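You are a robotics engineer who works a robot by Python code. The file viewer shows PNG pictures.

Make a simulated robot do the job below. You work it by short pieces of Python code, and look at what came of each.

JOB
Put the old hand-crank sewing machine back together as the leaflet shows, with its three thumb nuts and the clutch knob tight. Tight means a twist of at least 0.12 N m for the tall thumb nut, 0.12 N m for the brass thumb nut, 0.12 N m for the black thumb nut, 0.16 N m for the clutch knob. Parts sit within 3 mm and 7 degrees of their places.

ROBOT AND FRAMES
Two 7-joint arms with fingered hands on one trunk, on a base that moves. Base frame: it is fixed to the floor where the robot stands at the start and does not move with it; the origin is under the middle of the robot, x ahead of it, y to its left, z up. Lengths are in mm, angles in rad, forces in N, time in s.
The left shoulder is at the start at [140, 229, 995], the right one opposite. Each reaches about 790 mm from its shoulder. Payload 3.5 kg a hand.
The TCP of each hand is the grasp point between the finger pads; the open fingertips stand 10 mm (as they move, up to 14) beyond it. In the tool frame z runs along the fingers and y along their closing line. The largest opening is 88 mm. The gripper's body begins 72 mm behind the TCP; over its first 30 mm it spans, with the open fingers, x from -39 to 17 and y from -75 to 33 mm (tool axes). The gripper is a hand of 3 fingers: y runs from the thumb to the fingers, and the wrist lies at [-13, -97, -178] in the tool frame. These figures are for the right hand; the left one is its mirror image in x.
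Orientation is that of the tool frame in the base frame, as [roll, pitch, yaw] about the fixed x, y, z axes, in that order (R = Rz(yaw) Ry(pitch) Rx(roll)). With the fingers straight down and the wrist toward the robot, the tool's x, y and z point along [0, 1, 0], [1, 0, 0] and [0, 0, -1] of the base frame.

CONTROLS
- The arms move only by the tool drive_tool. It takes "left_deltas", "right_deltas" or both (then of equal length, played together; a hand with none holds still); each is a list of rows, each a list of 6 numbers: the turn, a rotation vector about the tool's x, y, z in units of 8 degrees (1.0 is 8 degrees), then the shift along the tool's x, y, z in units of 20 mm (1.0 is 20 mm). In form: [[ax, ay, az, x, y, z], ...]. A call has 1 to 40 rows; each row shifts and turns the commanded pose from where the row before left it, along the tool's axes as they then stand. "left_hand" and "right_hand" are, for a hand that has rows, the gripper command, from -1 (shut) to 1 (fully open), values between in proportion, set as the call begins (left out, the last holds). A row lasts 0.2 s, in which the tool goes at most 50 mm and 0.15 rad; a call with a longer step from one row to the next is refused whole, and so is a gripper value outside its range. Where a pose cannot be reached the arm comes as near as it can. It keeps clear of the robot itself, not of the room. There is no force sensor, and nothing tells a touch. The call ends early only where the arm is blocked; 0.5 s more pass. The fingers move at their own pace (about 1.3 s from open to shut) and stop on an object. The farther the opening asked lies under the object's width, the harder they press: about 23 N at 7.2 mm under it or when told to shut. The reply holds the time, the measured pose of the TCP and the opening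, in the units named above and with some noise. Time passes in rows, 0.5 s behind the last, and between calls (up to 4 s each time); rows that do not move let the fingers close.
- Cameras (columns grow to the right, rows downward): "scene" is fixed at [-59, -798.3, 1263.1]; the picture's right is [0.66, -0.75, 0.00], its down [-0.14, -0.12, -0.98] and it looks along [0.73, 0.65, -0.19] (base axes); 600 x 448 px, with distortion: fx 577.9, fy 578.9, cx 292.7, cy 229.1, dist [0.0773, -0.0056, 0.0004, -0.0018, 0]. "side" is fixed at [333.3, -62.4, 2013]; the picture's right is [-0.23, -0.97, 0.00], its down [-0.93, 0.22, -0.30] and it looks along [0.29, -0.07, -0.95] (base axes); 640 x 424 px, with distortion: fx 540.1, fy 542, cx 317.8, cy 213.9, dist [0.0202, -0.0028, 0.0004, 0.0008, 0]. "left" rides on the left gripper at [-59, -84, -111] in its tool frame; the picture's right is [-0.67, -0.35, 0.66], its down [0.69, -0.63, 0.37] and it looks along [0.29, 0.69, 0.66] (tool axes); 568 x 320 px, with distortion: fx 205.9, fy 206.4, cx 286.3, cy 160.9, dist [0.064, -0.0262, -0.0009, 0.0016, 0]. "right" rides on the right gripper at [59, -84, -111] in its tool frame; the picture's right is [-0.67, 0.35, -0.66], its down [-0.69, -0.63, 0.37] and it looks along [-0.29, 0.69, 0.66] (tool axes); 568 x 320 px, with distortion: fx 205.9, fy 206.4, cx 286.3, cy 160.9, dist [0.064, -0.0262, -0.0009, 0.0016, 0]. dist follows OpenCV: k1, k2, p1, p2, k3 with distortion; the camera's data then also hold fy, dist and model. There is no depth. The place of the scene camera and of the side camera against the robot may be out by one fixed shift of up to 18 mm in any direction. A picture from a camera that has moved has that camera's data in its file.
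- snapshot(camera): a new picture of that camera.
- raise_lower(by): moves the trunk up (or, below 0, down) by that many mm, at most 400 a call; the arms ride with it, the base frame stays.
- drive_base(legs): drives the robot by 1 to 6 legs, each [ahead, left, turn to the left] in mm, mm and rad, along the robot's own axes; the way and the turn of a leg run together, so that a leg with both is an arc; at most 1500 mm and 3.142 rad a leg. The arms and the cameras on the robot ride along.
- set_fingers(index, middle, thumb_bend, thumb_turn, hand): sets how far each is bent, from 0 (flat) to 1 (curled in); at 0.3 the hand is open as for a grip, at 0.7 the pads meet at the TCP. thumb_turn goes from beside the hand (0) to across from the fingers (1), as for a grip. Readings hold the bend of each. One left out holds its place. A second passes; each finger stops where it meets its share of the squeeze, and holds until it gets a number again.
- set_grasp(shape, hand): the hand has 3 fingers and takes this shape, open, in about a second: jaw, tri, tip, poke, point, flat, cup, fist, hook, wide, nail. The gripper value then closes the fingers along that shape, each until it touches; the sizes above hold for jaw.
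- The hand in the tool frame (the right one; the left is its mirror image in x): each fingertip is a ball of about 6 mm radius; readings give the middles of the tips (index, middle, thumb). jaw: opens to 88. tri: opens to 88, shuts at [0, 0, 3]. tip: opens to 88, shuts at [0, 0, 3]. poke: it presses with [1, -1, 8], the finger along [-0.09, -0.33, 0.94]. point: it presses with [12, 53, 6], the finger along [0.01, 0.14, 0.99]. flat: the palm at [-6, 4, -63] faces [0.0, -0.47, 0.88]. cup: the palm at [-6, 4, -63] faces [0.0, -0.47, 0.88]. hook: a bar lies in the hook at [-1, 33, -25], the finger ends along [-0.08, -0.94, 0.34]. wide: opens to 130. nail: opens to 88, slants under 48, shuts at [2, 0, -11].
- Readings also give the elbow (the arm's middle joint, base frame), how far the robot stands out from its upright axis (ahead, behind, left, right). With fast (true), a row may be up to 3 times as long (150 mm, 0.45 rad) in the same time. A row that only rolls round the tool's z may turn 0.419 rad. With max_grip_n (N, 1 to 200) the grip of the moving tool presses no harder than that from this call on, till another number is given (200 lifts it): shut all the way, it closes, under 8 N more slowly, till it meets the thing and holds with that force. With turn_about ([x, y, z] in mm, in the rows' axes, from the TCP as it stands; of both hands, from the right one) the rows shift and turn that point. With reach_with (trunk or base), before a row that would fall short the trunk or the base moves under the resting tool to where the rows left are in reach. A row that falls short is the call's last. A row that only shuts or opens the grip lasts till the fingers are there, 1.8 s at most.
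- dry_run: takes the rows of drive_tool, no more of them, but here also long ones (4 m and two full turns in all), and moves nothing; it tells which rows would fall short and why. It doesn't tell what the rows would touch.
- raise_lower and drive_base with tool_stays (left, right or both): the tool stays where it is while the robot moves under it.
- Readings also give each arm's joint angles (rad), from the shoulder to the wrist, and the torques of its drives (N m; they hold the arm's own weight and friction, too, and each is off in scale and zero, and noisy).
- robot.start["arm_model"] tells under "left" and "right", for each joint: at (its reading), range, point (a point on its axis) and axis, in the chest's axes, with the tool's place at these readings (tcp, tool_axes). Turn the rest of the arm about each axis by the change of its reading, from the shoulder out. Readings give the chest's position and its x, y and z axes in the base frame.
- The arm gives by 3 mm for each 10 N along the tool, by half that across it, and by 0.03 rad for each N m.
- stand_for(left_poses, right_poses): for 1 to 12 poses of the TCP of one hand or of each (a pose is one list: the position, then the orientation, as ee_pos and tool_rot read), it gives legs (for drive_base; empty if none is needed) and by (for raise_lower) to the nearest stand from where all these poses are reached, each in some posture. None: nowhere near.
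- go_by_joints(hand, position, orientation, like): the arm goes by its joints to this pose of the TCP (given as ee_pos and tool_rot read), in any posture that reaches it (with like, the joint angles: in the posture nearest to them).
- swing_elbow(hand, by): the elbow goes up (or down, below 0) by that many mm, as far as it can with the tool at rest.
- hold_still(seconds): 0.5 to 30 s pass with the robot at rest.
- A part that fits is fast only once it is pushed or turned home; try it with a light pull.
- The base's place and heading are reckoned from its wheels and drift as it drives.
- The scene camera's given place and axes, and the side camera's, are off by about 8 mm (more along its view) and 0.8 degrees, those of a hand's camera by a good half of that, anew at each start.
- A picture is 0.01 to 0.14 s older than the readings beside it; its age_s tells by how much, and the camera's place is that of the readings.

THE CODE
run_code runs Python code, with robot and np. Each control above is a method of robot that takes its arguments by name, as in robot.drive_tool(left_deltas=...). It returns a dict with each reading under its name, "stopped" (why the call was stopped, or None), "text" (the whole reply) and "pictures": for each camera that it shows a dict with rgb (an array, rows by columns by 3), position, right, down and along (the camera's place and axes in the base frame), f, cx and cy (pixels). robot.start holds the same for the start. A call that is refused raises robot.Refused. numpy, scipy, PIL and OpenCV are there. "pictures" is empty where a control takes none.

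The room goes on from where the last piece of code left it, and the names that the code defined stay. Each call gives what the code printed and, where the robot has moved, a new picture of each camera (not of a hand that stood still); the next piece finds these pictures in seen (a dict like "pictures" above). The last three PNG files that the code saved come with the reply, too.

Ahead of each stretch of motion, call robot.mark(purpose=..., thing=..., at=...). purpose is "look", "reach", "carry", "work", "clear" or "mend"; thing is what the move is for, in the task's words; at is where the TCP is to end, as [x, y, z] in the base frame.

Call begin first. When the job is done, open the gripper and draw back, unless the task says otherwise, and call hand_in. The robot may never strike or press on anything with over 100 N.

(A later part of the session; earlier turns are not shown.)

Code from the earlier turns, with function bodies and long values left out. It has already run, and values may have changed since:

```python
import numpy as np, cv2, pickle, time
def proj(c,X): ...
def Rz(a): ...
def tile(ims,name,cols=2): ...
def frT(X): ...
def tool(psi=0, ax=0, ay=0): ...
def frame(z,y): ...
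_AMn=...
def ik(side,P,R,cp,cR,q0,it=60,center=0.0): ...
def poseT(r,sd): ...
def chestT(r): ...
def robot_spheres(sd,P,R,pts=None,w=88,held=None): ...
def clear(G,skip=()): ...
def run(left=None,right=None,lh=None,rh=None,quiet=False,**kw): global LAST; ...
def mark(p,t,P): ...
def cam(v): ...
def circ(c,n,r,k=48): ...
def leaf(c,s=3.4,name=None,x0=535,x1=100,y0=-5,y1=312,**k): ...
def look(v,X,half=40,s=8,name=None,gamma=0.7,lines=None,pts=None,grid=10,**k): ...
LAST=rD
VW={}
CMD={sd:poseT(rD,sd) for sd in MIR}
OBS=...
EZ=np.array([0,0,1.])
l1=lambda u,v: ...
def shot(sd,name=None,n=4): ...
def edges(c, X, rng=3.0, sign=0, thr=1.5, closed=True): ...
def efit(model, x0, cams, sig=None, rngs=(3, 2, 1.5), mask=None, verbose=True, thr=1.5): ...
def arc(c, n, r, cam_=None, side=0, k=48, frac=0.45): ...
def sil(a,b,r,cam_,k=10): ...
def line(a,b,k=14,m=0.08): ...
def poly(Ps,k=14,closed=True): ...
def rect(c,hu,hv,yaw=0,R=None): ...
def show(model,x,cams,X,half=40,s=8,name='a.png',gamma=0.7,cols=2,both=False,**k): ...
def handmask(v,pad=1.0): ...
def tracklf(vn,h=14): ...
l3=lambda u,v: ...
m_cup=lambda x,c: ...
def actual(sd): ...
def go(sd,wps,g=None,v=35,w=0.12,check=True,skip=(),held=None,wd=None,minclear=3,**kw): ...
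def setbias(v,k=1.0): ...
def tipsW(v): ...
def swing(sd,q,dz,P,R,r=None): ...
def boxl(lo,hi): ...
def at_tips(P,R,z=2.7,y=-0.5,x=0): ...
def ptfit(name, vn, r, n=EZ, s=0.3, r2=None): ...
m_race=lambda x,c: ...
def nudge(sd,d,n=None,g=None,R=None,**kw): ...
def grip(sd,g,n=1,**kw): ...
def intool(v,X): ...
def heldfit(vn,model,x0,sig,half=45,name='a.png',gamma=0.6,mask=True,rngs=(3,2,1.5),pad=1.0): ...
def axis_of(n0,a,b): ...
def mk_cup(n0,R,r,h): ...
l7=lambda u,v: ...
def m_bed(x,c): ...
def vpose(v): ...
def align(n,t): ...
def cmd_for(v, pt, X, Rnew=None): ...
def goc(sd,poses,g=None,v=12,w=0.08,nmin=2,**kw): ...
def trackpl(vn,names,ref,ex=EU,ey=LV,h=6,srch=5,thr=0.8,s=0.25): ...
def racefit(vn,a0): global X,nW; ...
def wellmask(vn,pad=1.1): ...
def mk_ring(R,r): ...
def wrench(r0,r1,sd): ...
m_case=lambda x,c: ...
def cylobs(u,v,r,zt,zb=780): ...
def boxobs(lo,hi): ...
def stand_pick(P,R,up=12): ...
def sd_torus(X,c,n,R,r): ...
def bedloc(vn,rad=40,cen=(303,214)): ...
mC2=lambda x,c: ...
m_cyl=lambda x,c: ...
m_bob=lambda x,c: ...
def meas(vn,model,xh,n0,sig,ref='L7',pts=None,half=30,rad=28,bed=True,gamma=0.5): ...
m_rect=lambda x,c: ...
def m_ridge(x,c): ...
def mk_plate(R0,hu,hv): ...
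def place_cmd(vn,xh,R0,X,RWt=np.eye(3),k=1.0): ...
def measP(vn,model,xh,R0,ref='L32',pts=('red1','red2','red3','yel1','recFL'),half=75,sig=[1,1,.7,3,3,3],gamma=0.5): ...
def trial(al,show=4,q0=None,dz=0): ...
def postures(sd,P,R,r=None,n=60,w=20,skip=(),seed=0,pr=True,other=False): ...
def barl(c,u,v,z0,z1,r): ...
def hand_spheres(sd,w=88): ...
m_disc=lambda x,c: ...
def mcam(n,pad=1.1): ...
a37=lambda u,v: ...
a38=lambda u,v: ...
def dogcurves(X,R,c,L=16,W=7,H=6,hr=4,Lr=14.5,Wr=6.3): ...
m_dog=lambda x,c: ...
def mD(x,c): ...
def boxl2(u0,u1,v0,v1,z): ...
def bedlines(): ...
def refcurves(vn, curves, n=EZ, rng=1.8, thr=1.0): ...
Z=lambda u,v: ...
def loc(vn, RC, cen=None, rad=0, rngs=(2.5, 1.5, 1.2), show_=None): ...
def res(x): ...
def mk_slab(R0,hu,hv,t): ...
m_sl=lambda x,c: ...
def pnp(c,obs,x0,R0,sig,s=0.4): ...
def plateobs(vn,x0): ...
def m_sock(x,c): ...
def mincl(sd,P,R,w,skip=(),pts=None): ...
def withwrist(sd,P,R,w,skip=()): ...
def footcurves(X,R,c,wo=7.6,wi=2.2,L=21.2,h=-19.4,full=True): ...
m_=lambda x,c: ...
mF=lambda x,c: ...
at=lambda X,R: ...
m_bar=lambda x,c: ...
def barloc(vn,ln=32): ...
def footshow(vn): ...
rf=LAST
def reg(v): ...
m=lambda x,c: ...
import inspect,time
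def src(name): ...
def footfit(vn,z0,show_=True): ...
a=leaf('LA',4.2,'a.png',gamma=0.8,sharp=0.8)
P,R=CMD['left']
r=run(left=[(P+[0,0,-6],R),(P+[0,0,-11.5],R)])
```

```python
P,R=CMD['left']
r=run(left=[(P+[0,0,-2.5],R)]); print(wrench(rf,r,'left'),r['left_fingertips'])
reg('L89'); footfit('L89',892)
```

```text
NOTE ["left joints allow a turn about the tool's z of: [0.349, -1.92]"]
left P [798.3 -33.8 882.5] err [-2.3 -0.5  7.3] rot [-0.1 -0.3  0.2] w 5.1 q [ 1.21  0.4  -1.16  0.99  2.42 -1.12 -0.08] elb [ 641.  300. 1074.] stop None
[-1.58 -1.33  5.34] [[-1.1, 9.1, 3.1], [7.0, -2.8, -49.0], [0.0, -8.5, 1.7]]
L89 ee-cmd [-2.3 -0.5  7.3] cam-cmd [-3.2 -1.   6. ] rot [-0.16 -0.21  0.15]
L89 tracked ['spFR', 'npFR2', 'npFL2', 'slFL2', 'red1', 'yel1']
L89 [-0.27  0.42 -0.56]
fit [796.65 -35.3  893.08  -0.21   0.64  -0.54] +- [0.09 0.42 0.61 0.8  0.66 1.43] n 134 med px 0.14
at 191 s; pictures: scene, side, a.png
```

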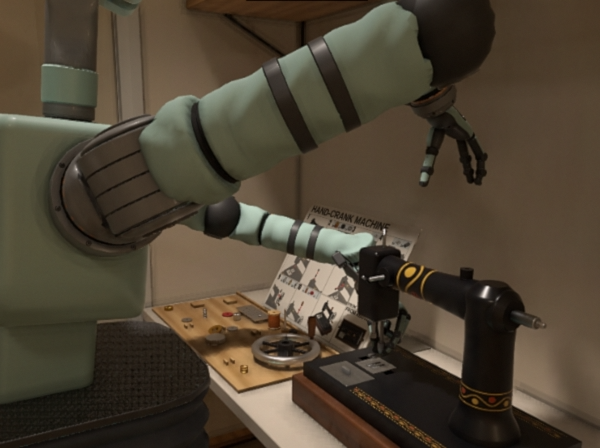

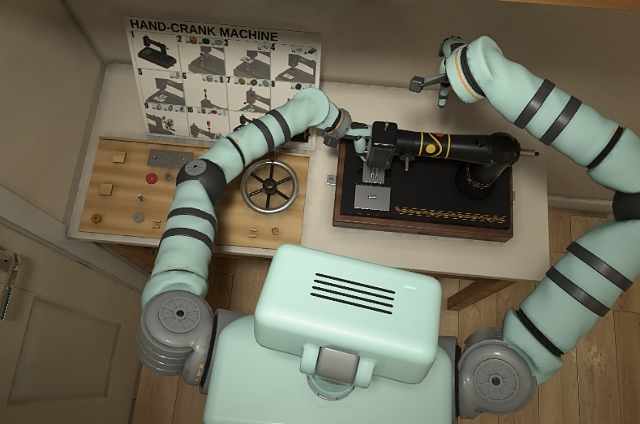

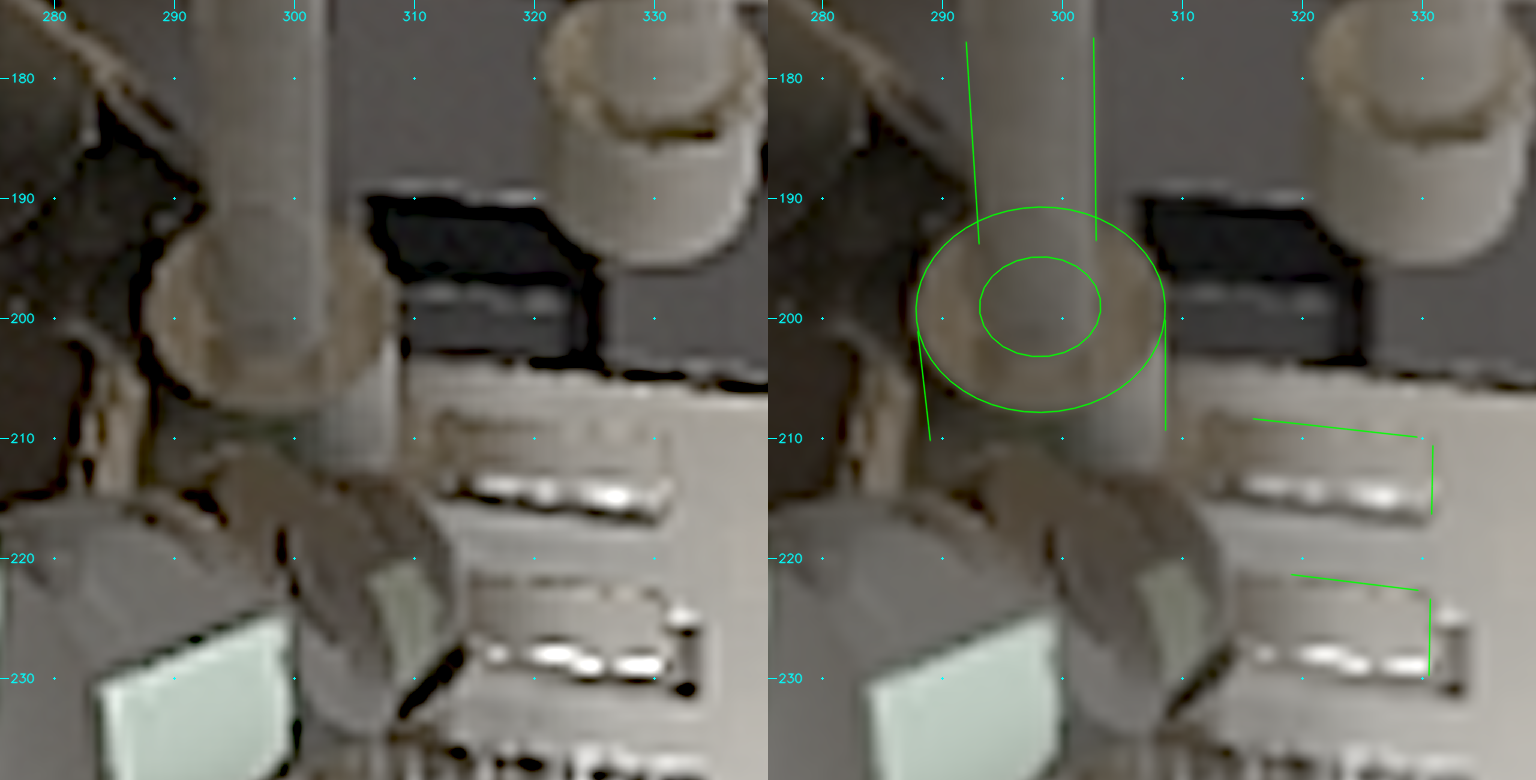

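```python
OBS.pop('sock',None)
def rollscan(sd,P,R0,q0,skip=(),w=22,step=6,minc=8,lim=0.12,r=None,maxa=300):
    cp,cR=chestT(r or LAST); rg=_AMn[sd]['rng']; out=[]
    for sg in (-1,1):
        q=np.array(q0,float); a=0; why='max'; ql=q
        while abs(a)<maxa:
            R=R0@Rz(a+sg*step); qn,e,ea,pts=ik(sd,P,R,cp,cR,q,25)
            if e+ea>0.6: why='ik'; break
            if np.abs(qn-q).max()>0.4: why='jump'; break
            cl=clear(robot_spheres(sd,P,R,pts,w),skip); cl.pop(('upper','chest'),None); k=min(cl,key=cl.get)
            if cl[k]<minc: why=str(k); break
            if qn[3]<0.35: why='straight'; break
            q=qn; a+=sg*step
        out.append((a,why,q.round(2)))
    return out
P6=np.array([794,-35.3,1092.])
for psi in (-150,-120,-90,-60,-30,0,30,60,90,180):
    o=postures('left',P6,tool(psi),n=30,skip=('topstud','head'),pr=False)
    print('psi',psi,len(o))
    for x in o[:0]: print(x)
o=postures('left',P6,tool(-50),n=60,skip=('topstud',),pr=False)
for x in o:
    if x[2]>10: print(x[0].round(2),x[4].round(),rollscan('left',P6,tool(-50),x[0],skip=('topstud',)))
```

```text
psi -150 9
psi -120 10
psi -90 8
psi -60 8
psi -30 8
psi 0 7
psi 30 4
psi 60 2
psi 90 1
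psi 180 0
[ 1.47  0.52 -0.87  1.65  1.65 -1.63  0.98] [ 665.  306. 1171.] [(-120, 'ik', array([ 2.33,  0.04, -2.08,  0.95,  2.83, -2.03,  2.97])), (102, 'ik', array([ 1.77,  0.06, -0.73,  0.39,  2.83, -2.65, -0.69]))]
[ 1.35  0.38 -0.67  1.64 -2.73  1.87  2.95] [ 660.  282. 1126.] [(0, 'ik', array([ 1.35,  0.38, -0.67,  1.64, -2.73,  1.87,  2.95])), (102, 'ik', array([ 1.84,  0.11, -1.16,  0.4 , -1.93,  2.46,  0.36]))]
at 191 s; pictures: none, as the robot has not moved
```

```python
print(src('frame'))
def RU(a): return frame([1,0,0],[0,0,-1])@Rz(a)     # fingers along +u; a=0: index down (wrist above)
def RV(a): return frame([0,-1,0],[0,0,-1])@Rz(a)    # fingers along -v
P7=np.array([728,-85.5,1024.]); P8=np.array([786.5,0,1035.])
for nm,P,Rf,sk in (('tension',P7,RU,('tens',)),('face',P8,RV,('fstud','head'))):
    for a0 in (-90,0,90,180):
        o=postures('left',P,Rf(a0),n=40,skip=sk,pr=False)
        for x in o:
            if x[2]>10:
                s=rollscan('left',P,Rf(a0),x[0],skip=sk,minc=3)
                print(nm,a0,x[0].round(1),x[4].round(),'range',a0+s[0][0],s[0][1],a0+s[1][0],s[1][1])
```

```text
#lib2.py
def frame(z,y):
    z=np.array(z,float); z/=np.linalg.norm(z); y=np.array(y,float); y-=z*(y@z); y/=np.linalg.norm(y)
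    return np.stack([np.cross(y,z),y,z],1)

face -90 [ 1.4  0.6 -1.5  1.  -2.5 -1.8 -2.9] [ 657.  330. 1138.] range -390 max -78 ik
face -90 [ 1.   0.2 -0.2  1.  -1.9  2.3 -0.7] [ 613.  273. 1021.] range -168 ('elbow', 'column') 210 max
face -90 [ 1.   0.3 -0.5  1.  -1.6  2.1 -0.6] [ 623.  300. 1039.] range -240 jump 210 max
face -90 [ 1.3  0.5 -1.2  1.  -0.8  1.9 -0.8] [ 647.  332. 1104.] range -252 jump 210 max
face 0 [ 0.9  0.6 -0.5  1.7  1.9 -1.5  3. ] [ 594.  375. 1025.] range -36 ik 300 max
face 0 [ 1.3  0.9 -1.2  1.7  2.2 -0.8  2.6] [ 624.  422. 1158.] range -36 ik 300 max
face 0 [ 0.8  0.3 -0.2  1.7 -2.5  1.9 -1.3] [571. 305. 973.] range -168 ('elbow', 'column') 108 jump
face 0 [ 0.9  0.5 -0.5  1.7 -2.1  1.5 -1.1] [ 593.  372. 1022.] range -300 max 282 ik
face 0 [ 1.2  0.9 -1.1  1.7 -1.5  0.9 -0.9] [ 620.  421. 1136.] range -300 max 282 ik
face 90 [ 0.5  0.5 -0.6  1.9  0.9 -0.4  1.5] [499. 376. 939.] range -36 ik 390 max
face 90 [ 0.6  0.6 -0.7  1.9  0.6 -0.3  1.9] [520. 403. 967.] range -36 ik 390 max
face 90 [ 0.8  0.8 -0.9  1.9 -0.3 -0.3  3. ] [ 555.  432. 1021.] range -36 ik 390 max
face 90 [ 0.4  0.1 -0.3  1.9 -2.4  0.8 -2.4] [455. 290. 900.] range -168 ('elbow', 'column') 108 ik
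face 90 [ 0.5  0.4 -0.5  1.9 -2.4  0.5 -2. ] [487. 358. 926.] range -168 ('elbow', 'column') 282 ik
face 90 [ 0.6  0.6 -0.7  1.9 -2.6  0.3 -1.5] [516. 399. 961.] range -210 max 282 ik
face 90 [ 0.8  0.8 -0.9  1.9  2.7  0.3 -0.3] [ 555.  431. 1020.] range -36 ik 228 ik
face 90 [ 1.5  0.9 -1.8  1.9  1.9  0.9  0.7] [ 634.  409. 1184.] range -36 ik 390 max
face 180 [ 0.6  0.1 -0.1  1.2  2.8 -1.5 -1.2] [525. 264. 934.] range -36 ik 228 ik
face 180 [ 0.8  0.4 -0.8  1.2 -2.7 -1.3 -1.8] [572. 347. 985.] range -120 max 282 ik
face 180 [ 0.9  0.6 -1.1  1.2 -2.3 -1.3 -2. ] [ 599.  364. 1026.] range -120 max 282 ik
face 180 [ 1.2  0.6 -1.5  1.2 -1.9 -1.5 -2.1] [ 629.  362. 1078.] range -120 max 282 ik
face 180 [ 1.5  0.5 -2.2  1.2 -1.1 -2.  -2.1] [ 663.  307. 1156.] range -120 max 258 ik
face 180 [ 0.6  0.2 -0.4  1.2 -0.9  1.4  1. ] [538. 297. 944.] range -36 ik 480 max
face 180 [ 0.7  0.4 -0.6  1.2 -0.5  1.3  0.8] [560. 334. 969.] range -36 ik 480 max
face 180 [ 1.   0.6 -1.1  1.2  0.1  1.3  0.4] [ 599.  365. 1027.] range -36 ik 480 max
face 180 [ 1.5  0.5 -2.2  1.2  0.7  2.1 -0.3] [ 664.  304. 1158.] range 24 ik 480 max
at 191 s; pictures: none, as the robot has not moved
```

```python
for a0 in (-90,0,90,180):
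    o=postures('left',P7,RU(a0),n=30,skip=('tens',),pr=False); R=RU(a0)
    print(a0,'wrist',(P7+R@np.array([13,-97,-178.])).round(),len(o))
    for x in sorted(o,key=lambda x:-x[2])[:3]: print('   ',x[0].round(1),'clr %.0f'%x[2],x[3],x[4].round())
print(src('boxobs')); print(chestT(LAST))
for z in (900,1000,1100,1200,1300):
    print(z,[ [round(float(OBS[k](np.array([[550.,v,z]]))[0])) for v in (-200,-100,0,100,200)] for k in ('chest','column')])
print({k:v for k,v in LAST.items() if k not in('pictures','text')})
```

```text
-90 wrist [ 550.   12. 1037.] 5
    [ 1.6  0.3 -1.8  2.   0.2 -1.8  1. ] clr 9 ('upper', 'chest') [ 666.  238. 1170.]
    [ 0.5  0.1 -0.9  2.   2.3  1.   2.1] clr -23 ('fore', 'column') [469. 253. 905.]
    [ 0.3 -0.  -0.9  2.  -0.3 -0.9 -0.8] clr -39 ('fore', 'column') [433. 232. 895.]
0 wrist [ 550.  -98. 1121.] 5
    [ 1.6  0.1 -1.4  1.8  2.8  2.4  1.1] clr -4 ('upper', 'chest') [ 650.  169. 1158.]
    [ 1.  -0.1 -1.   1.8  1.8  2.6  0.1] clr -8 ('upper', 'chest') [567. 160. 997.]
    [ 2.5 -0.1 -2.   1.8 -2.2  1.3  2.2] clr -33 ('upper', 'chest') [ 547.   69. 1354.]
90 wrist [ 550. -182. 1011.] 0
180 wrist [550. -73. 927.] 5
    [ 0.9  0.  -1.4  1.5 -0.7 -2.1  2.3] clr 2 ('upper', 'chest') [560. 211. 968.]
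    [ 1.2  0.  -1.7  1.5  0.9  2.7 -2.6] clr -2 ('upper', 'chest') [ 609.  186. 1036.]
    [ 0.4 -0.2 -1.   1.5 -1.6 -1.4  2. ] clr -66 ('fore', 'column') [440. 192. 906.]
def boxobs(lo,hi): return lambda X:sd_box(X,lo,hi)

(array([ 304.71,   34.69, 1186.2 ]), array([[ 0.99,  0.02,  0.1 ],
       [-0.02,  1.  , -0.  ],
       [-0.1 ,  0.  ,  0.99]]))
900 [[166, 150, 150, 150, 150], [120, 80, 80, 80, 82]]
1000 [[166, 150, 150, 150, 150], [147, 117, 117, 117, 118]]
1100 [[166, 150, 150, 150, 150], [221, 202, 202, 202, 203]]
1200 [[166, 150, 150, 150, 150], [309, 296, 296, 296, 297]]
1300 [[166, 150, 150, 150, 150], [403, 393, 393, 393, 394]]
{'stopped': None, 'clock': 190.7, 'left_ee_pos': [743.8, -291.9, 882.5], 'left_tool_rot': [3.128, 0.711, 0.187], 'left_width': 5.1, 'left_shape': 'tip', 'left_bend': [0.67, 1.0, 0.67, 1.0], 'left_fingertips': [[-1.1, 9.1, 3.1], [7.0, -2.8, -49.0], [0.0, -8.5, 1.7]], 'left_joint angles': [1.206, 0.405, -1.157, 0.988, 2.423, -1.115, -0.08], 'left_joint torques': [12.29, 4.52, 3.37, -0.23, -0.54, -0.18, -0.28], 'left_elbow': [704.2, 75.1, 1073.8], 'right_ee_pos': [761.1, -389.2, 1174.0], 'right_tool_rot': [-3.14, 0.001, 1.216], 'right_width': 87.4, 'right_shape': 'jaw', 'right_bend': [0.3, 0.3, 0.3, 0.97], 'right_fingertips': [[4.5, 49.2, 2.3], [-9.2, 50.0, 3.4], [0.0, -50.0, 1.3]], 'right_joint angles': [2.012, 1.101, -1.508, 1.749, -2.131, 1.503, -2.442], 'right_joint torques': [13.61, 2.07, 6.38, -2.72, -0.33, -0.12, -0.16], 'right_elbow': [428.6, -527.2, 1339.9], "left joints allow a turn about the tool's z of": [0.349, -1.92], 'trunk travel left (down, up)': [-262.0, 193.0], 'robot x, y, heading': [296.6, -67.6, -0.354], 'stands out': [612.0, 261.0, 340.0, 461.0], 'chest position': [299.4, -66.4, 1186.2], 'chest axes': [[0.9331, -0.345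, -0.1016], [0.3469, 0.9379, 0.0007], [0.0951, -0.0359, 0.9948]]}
at 191 s; pictures: none, as the robot has not moved
```

```python
_c0,_h0=OBS['column'],OBS['chest']; CP0=np.array([304.7,34.7,1186.2]); SOFF=np.zeros(3)
OBS['column']=lambda X:_c0(X-SOFF*[1,1,0]); OBS['chest']=lambda X:_h0(X-SOFF)
def fake(du,dv,dz=0,r=None):
    r=dict(r or LAST); r['chest position']=frT(CP0+[du,dv,dz]); SOFF[:]=[du,dv,dz]; return r
def best_range(sd,P,Rf,a0s,sk,r,w=22,n=16,minc=3):
    out=[]
    for a0 in a0s:
        for x in postures(sd,P,Rf(a0),r=r,n=n,skip=sk,pr=False):
            if x[2]>0:
                s=rollscan(sd,P,Rf(a0),x[0],skip=sk,minc=minc,r=r,step=10,w=w); out.append((s[1][0]-s[0][0],a0+s[0][0],a0+s[1][0],s[0][1],s[1][1],a0,x[0].round(1)))
    out.sort(key=lambda o:-o[0]); return out
t0=time.time()
for du,dv in ((0,-100),(0,-160),(-50,-160),(0,-220)):
    r=fake(du,dv); print('stand',du,dv)
    for o in best_range('left',P7,RU,(-90,0),('tens',),r)[:3]: print('  tens',o)
    for o in best_range('left',P6,lambda a:tool(-a),(50,),('topstud',),r)[:2]: print('  top',o)
    print(time.time()-t0)
SOFF[:]=0
```

```text
stand 0 -100
  tens (150, -110, 40, "('fore', 'column')", 'ik', 0, array([ 1.5,  0.4, -1.5,  2.1,  2.7,  2.4,  1. ]))
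  tens (50, -90, -40, "('fore', 'column')", "('fore', 'column')", -90, array([ 0.2,  0.2, -0.7,  2.3, -0. , -0.8, -0.9]))
  top (310, 40, 350, 'ik', 'max', 50, array([ 1.2,  0.6, -0.5,  1.8, -2.7,  2. ,  2.8]))
  top (300, -250, 50, 'max', 'ik', 50, array([ 1.7,  1. , -1.3,  1.9, -1.9,  1.1, -3. ]))
4.521428823471069
stand 0 -160
  tens (250, -130, 120, 'jump', 'ik', -90, array([ 0.5,  0.8, -1. ,  2.4, -0.3, -1. , -0.1]))
  tens (120, -110, 10, "('fore', 'column')", "('elbow', 'column')", -90, array([ 0.2,  0.4, -0.6,  2.4,  0. , -0.8, -0.8]))
  top (310, 40, 350, 'ik', 'max', 50, array([ 1.2,  0.8, -0.5,  1.9, -2.4,  1.8,  2.8]))
  top (300, 50, 350, 'ik', 'max', 50, array([ 2.5,  1. , -2.4,  1.9, -0.8,  0.4,  2.9]))
7.803325891494751
stand -50 -160
  tens (250, -130, 120, 'jump', 'ik', -90, array([ 0.6,  0.8, -0.9,  2.3, -0.2, -0.9, -0.1]))
  tens (240, -120, 120, "('fore', 'column')", 'ik', 0, array([ 1. ,  0.5, -1. ,  2.2,  1.1, -2.4, -0.9]))
  tens (190, -120, 70, "('fore', 'column')", 'ik', 0, array([ 1.4,  0.6, -1.4,  2.2,  2.8,  2.2,  1. ]))
  top (170, -50, 120, 'ik', 'jump', 50, array([ 1.1,  0. ,  0.2,  1.7,  1.7, -2.8,  0.9]))
  top (120, 30, 150, 'ik', 'jump', 50, array([ 1.2,  0.8, -0.6,  1.7, -2.4,  1.7,  2.7]))
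10.789876461029053
stand 0 -220
  tens (130, -220, -90, "('fore', 'column')", 'ik', -90, array([ 1.7,  1. , -2.3,  2.5, -0.3, -1.7,  1.2]))
  tens (50, -140, -90, "('fore', 'column')", 'jump', -90, array([ 0.2,  0.8, -0.6,  2.5, -0.1, -0.7, -0.5]))
  top (300, 50, 350, 'jump', 'max', 50, array([ 1.2,  1.2, -0.8,  1.9, -2. ,  1.4,  2.9]))
  top (210, -90, 120, 'ik', 'ik', 50, array([ 1.9,  1.3, -1.6,  1.9,  2.1, -0.9,  0.3]))
13.587555646896362
at 191 s; pictures: none, as the robot has not moved
```

```python
RW_=frame([0,1,0],[1,0,0])
print('wheel pick'); o1=postures('right',[749,206.5,812],tool(90),n=50,skip=('wheel',))
print('wheel place'); o2=postures('right',[786,-345,1025],RW_,n=50,skip=('shaft',))
print('knob pick'); 
for psi in (60,90,30):
    print(psi); postures('right',[655,351,797],tool(psi),n=30,skip=('knob',))
print(poseT(LAST,'right'),CMD['right'])
```

```text
wheel pick
 hand: [(('tips', 'table'), 15), (('fingers', 'table'), 20), (('palm', 'whandle'), 34), (('fingers', 'whandle'), 35)]
   [ 1.03 -0.12 -0.77  0.9   1.37 -1.27 -0.4 ] lim 0.28 clr -7 ('upper', 'chest') [ 576. -109. 1010.]
   [ 1.21  0.   -1.18  0.91  1.69 -1.   -0.38] lim 0.41 clr -4 ('upper', 'chest') [ 610. -127. 1050.]
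   [ 1.06 -0.09 -0.86  0.91 -2.38  1.22  2.08] lim 0.31 clr -6 ('upper', 'chest') [ 584. -115. 1017.]
   [ 1.22  0.01 -1.21  0.91 -1.96  0.99  2.23] lim 0.41 clr -4 ('upper', 'chest') [ 611. -127. 1052.]
wheel place
 hand: [(('tips', 'pillar'), 28), (('tips', 'marm'), 30), (('fingers', 'pillar'), 33), (('fingers', 'marm'), 35)]
   [ 0.66  0.29  1.04  1.33  2.25 -2.38  1.21] lim 0.48 clr 14 ('upper', 'chest') [ 520. -298.  954.]
   [ 0.36  0.63  0.46  1.32  2.45 -1.66  0.78] lim 0.41 clr 15 ('upper', 'chest') [ 441. -387.  961.]
   [ 0.82  0.22  1.29  1.34  2.34 -2.8   1.49] lim 0.06 clr 13 ('upper', 'chest') [ 554. -272.  974.]
   [ 0.28  0.94  0.06  1.31  2.81 -1.31  0.43] lim 0.05 clr 15 ('upper', 'chest') [ 412. -447. 1014.]
   [ 0.39  1.3  -0.53  1.32 -2.81 -1.15 -0.05] lim 0.05 clr 15 ('upper', 'chest') [ 418. -488. 1101.]
   [ 0.73  1.46 -1.16  1.33 -2.33 -1.22 -0.31] lim 0.53 clr 14 ('upper', 'chest') [ 444. -491. 1160.]
   [ 1.15  1.48 -1.79  1.34 -1.99 -1.37 -0.45] lim 0.78 clr 12 ('upper', 'chest') [ 474. -481. 1198.]
   [ 0.57  0.36  0.89  1.33 -2.4   2.17  2.71] lim 0.29 clr 14 ('upper', 'chest') [ 497. -319.  948.]
   [ 0.38  0.59  0.51  1.32 -1.76  1.71  2.91] lim 0.09 clr 15 ('upper', 'chest') [ 446. -380.  958.]
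   [ 0.34  1.23 -0.38  1.32 -0.46  1.16  2.57] lim 0.44 clr 15 ('upper', 'chest') [ 413. -483. 1082.]
   [ 0.61  1.43 -0.97  1.33  0.03  1.19  2.23] lim 0.77 clr 14 ('upper', 'chest') [ 436. -492. 1145.]
   [ 1.13  1.49 -1.75  1.34  0.37  1.36  1.94] lim 0.81 clr 12 ('upper', 'chest') [ 472. -482. 1197.]
   [ 1.5   1.39 -2.36  1.33  0.58  1.57  1.71] lim 0.21 clr 10 ('upper', 'chest') [ 510. -460. 1229.]
knob pick
60
Traceback (most recent call last):
  File "code192", line 6, in <module>
    print(psi); postures('right',[655,351,797],tool(psi),n=30,skip=('knob',))
                ~~~~~~~~^^^^^^^^^^^^^^^^^^^^^^^^^^^^^^^^^^^^^^^^^^^^^^^^^^^^^
  File "code74", line 12, in postures
    ch={k:v for k,v in cl.items() if k[0] not in('wrist','fore','elbow','upper')}; print(' hand:',[(k,round(v)) for k,v in sorted(ch.items(),key=lambda kv:kv[1])[:4]])
                       ^^
UnboundLocalError: cannot access local variable 'cl' where it is not associated with a value
at 191 s; pictures: none, as the robot has not moved
```

```python
def bestviews(X,n=8,maxd=330):
    out=[]
    for k,v in VW.items():
        if v['sd'] not in ('left','right'): continue
        c=cam(k); d=np.array(X)-c['position']; D=np.linalg.norm(d)
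        if d@c['along']<0.5*D or D>maxd: continue
        p=proj(c,X)
        if not(15<p[0]<553 and 15<p[1]<305): continue
        if handmask(k)[int(p[1]),int(p[0])]: continue
        out.append((round(D),k,round(np.degrees(np.arctan2(d[1],d[0]))),round(np.degrees(np.arcsin(-d[2]/D)))))
    return sorted(out)[:n]
print(bestviews([692,503,805],14)); print(bestviews([752,452,800],14)); print(bestviews([794,-35,1080],14,500))
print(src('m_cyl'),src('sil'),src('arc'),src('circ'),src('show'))
tile([look(k,[692,503,800],24,10) for _,k,_,_ in bestviews([692,503,805],8)],'a.png',4)
tile([look(k,[752,452,797],24,10) for _,k,_,_ in bestviews([752,452,800],8)],'b.png',4)
tile([look(k,[794,-35,1070],30,8) for _,k,_,_ in bestviews([794,-35,1080],8,500)],'c.png',4)
```

```text
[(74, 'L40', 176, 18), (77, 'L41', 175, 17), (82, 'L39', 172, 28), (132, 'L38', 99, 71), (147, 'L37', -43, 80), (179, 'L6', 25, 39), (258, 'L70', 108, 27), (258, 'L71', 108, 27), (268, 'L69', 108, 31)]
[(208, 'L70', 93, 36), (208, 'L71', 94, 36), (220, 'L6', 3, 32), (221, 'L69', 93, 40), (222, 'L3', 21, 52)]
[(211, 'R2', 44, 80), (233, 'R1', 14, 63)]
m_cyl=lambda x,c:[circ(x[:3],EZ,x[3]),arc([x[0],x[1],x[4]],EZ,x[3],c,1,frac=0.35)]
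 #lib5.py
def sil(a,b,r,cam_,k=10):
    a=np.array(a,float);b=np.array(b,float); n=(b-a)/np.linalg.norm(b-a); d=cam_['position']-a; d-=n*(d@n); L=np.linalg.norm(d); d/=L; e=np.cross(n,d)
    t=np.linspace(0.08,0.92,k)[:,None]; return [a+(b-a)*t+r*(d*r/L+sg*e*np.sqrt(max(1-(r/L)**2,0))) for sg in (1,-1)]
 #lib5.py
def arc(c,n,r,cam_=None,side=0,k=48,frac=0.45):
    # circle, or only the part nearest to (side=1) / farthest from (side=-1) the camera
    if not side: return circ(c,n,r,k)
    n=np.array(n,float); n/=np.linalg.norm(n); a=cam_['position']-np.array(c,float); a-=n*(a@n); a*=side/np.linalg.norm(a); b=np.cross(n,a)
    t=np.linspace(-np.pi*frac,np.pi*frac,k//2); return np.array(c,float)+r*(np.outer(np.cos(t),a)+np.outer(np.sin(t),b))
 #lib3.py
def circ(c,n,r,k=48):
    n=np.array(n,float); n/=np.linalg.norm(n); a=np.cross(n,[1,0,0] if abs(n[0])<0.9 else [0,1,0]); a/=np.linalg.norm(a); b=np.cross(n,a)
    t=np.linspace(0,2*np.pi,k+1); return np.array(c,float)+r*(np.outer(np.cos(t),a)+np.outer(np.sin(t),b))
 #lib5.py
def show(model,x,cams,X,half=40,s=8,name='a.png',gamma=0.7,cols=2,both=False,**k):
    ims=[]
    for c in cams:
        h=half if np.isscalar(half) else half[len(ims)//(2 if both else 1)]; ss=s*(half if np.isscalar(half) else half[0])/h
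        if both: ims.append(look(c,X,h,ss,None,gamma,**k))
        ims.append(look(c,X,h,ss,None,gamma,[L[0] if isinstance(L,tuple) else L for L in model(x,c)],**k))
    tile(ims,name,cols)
at 191 s; pictures: a.png, b.png, c.png
```

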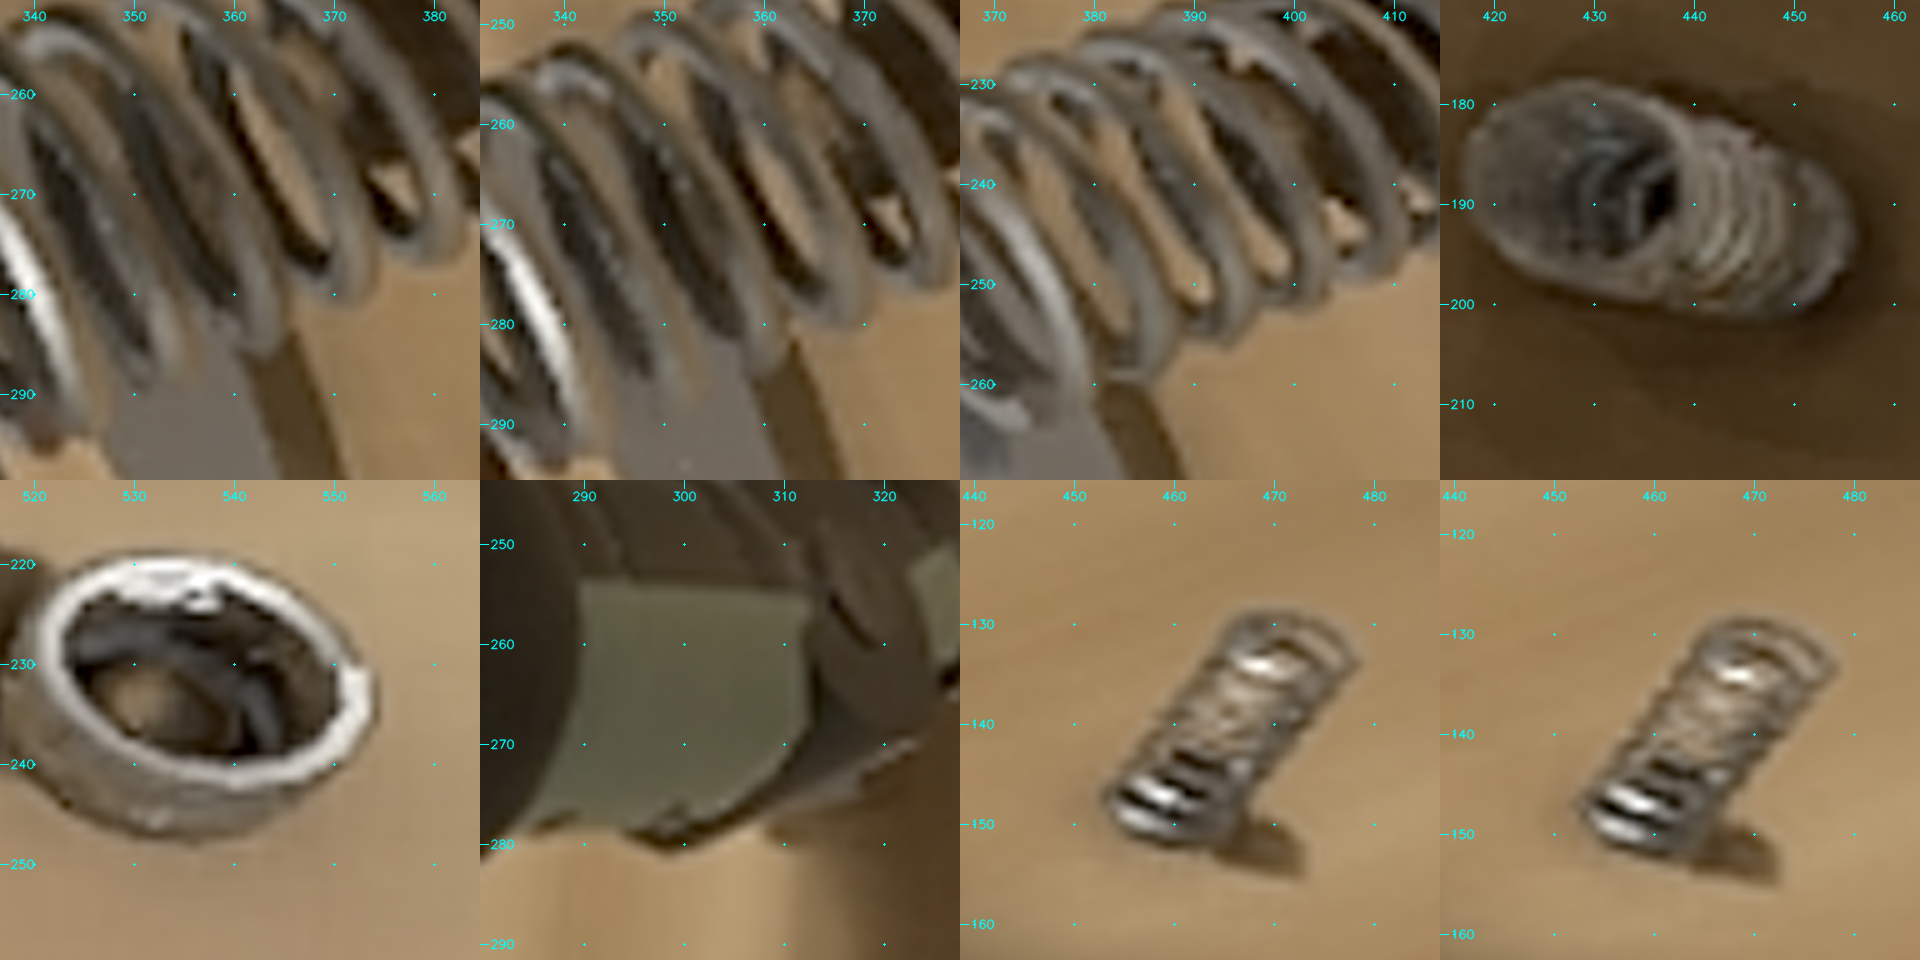

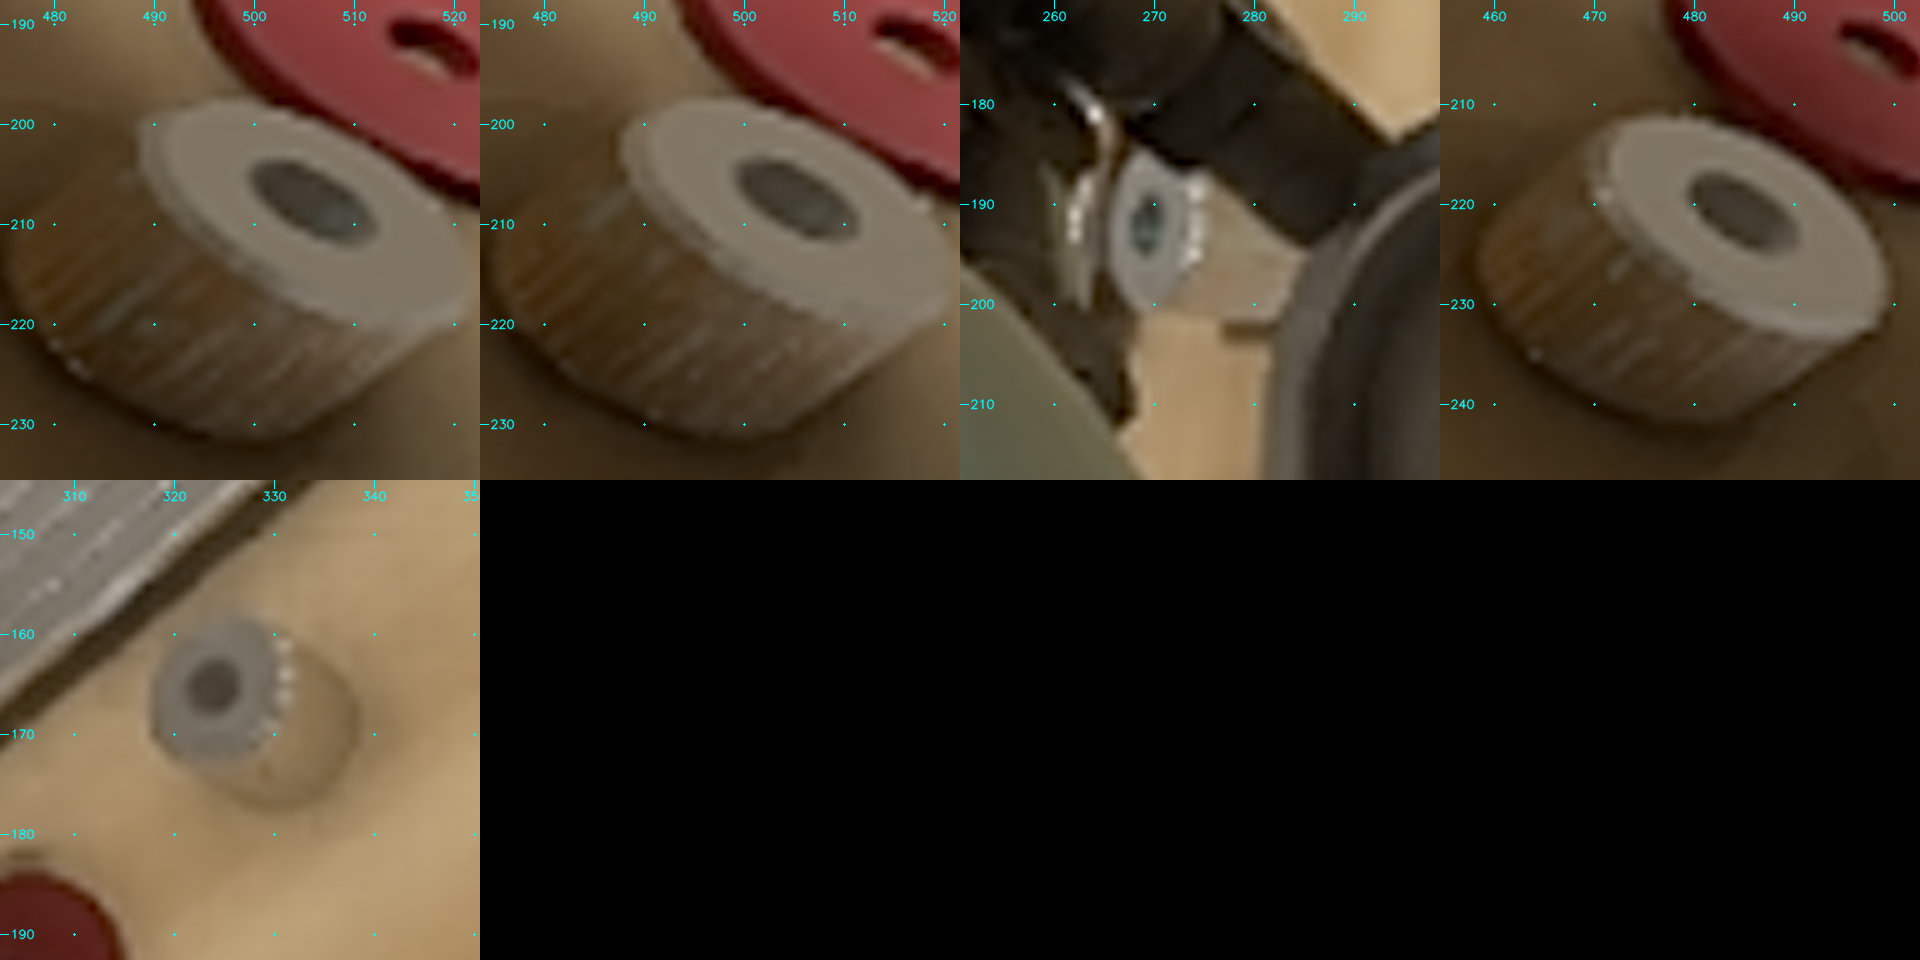

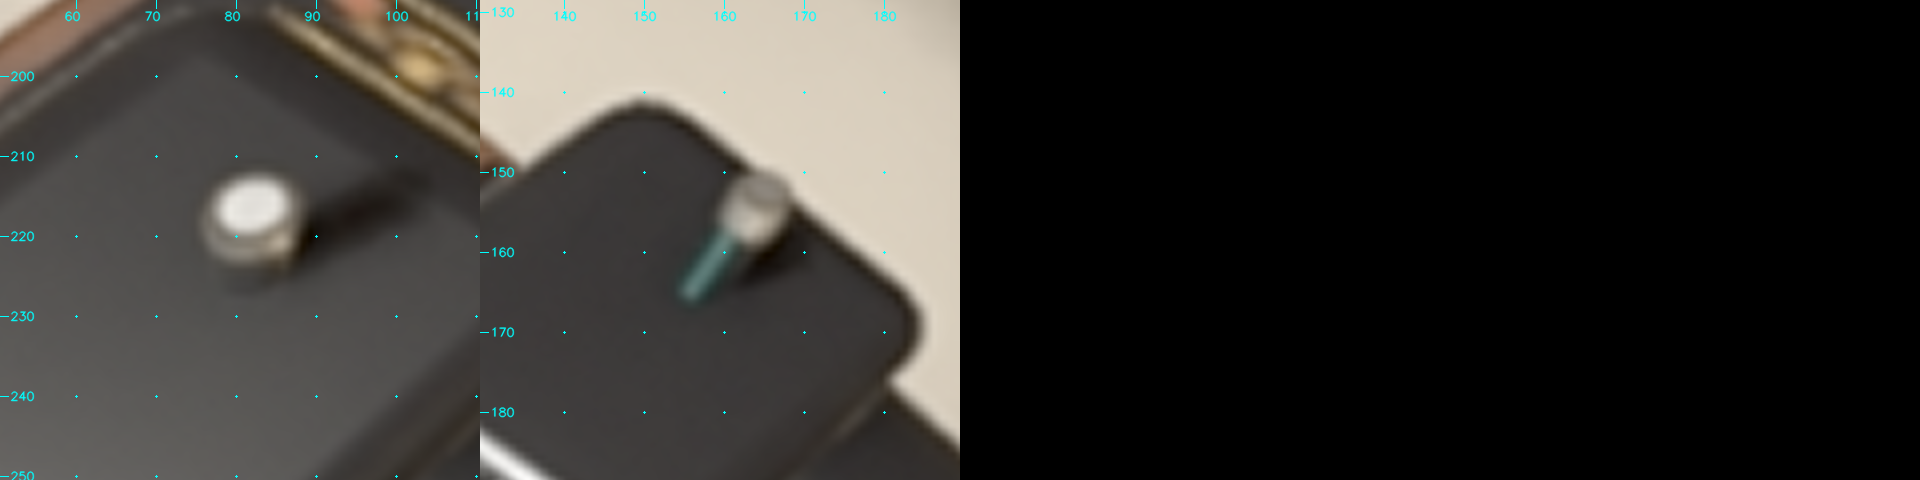

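```python
ZBD=788.0
mS=lambda x,c:[circ([x[0],x[1],x[2]-0.6],EZ,x[3],40)]+sil([x[0],x[1],x[4]+1],[x[0],x[1],x[2]-1],x[3],c,14)+[arc([x[0],x[1],x[4]+0.5],EZ,x[3],c,1,frac=0.35)]
cs=[cam(k) for k in ('L38','L37','L70','L69','L40','L39')]
xs=efit(mS,[692,503,811,5.5,788],cs,[3,3,3,1,1],rngs=(4,2.5,1.5))
show(mS,xs,cs,[692,503,800],[26,26,26,26,52,52],12,'a.png',cols=3)
mN=lambda x,c:[circ(x[:3],EZ,x[5],24),arc(x[:3],EZ,x[3]-0.3,c,-1),arc([x[0],x[1],x[4]],EZ,x[3]-0.3,c,1,frac=0.35)]+sil([x[0],x[1],x[4]],x[:3],x[3],c,10)
cs=[cam(k) for k in ('L70','L69','L3')]
xn=efit(mN,[752,452,804,10,788,3.7],cs,[3,3,3,1,1,1],rngs=(4,2.5,1.5))
show(mN,xn,cs,[752,452,797],26,12,'b.png',cols=3)
```

```text
fit [693.32 503.85 809.97   4.91 789.3 ] +- [0.06 0.06 0.06 0.04 0.1 ] n 447 med px 0.32
fit [752.61 450.93 803.34   8.88 788.25   3.26] +- [0.07 0.18 0.18 0.08 0.23 0.1 ] n 274 med px 0.16
at 191 s; pictures: a.png, b.png
```

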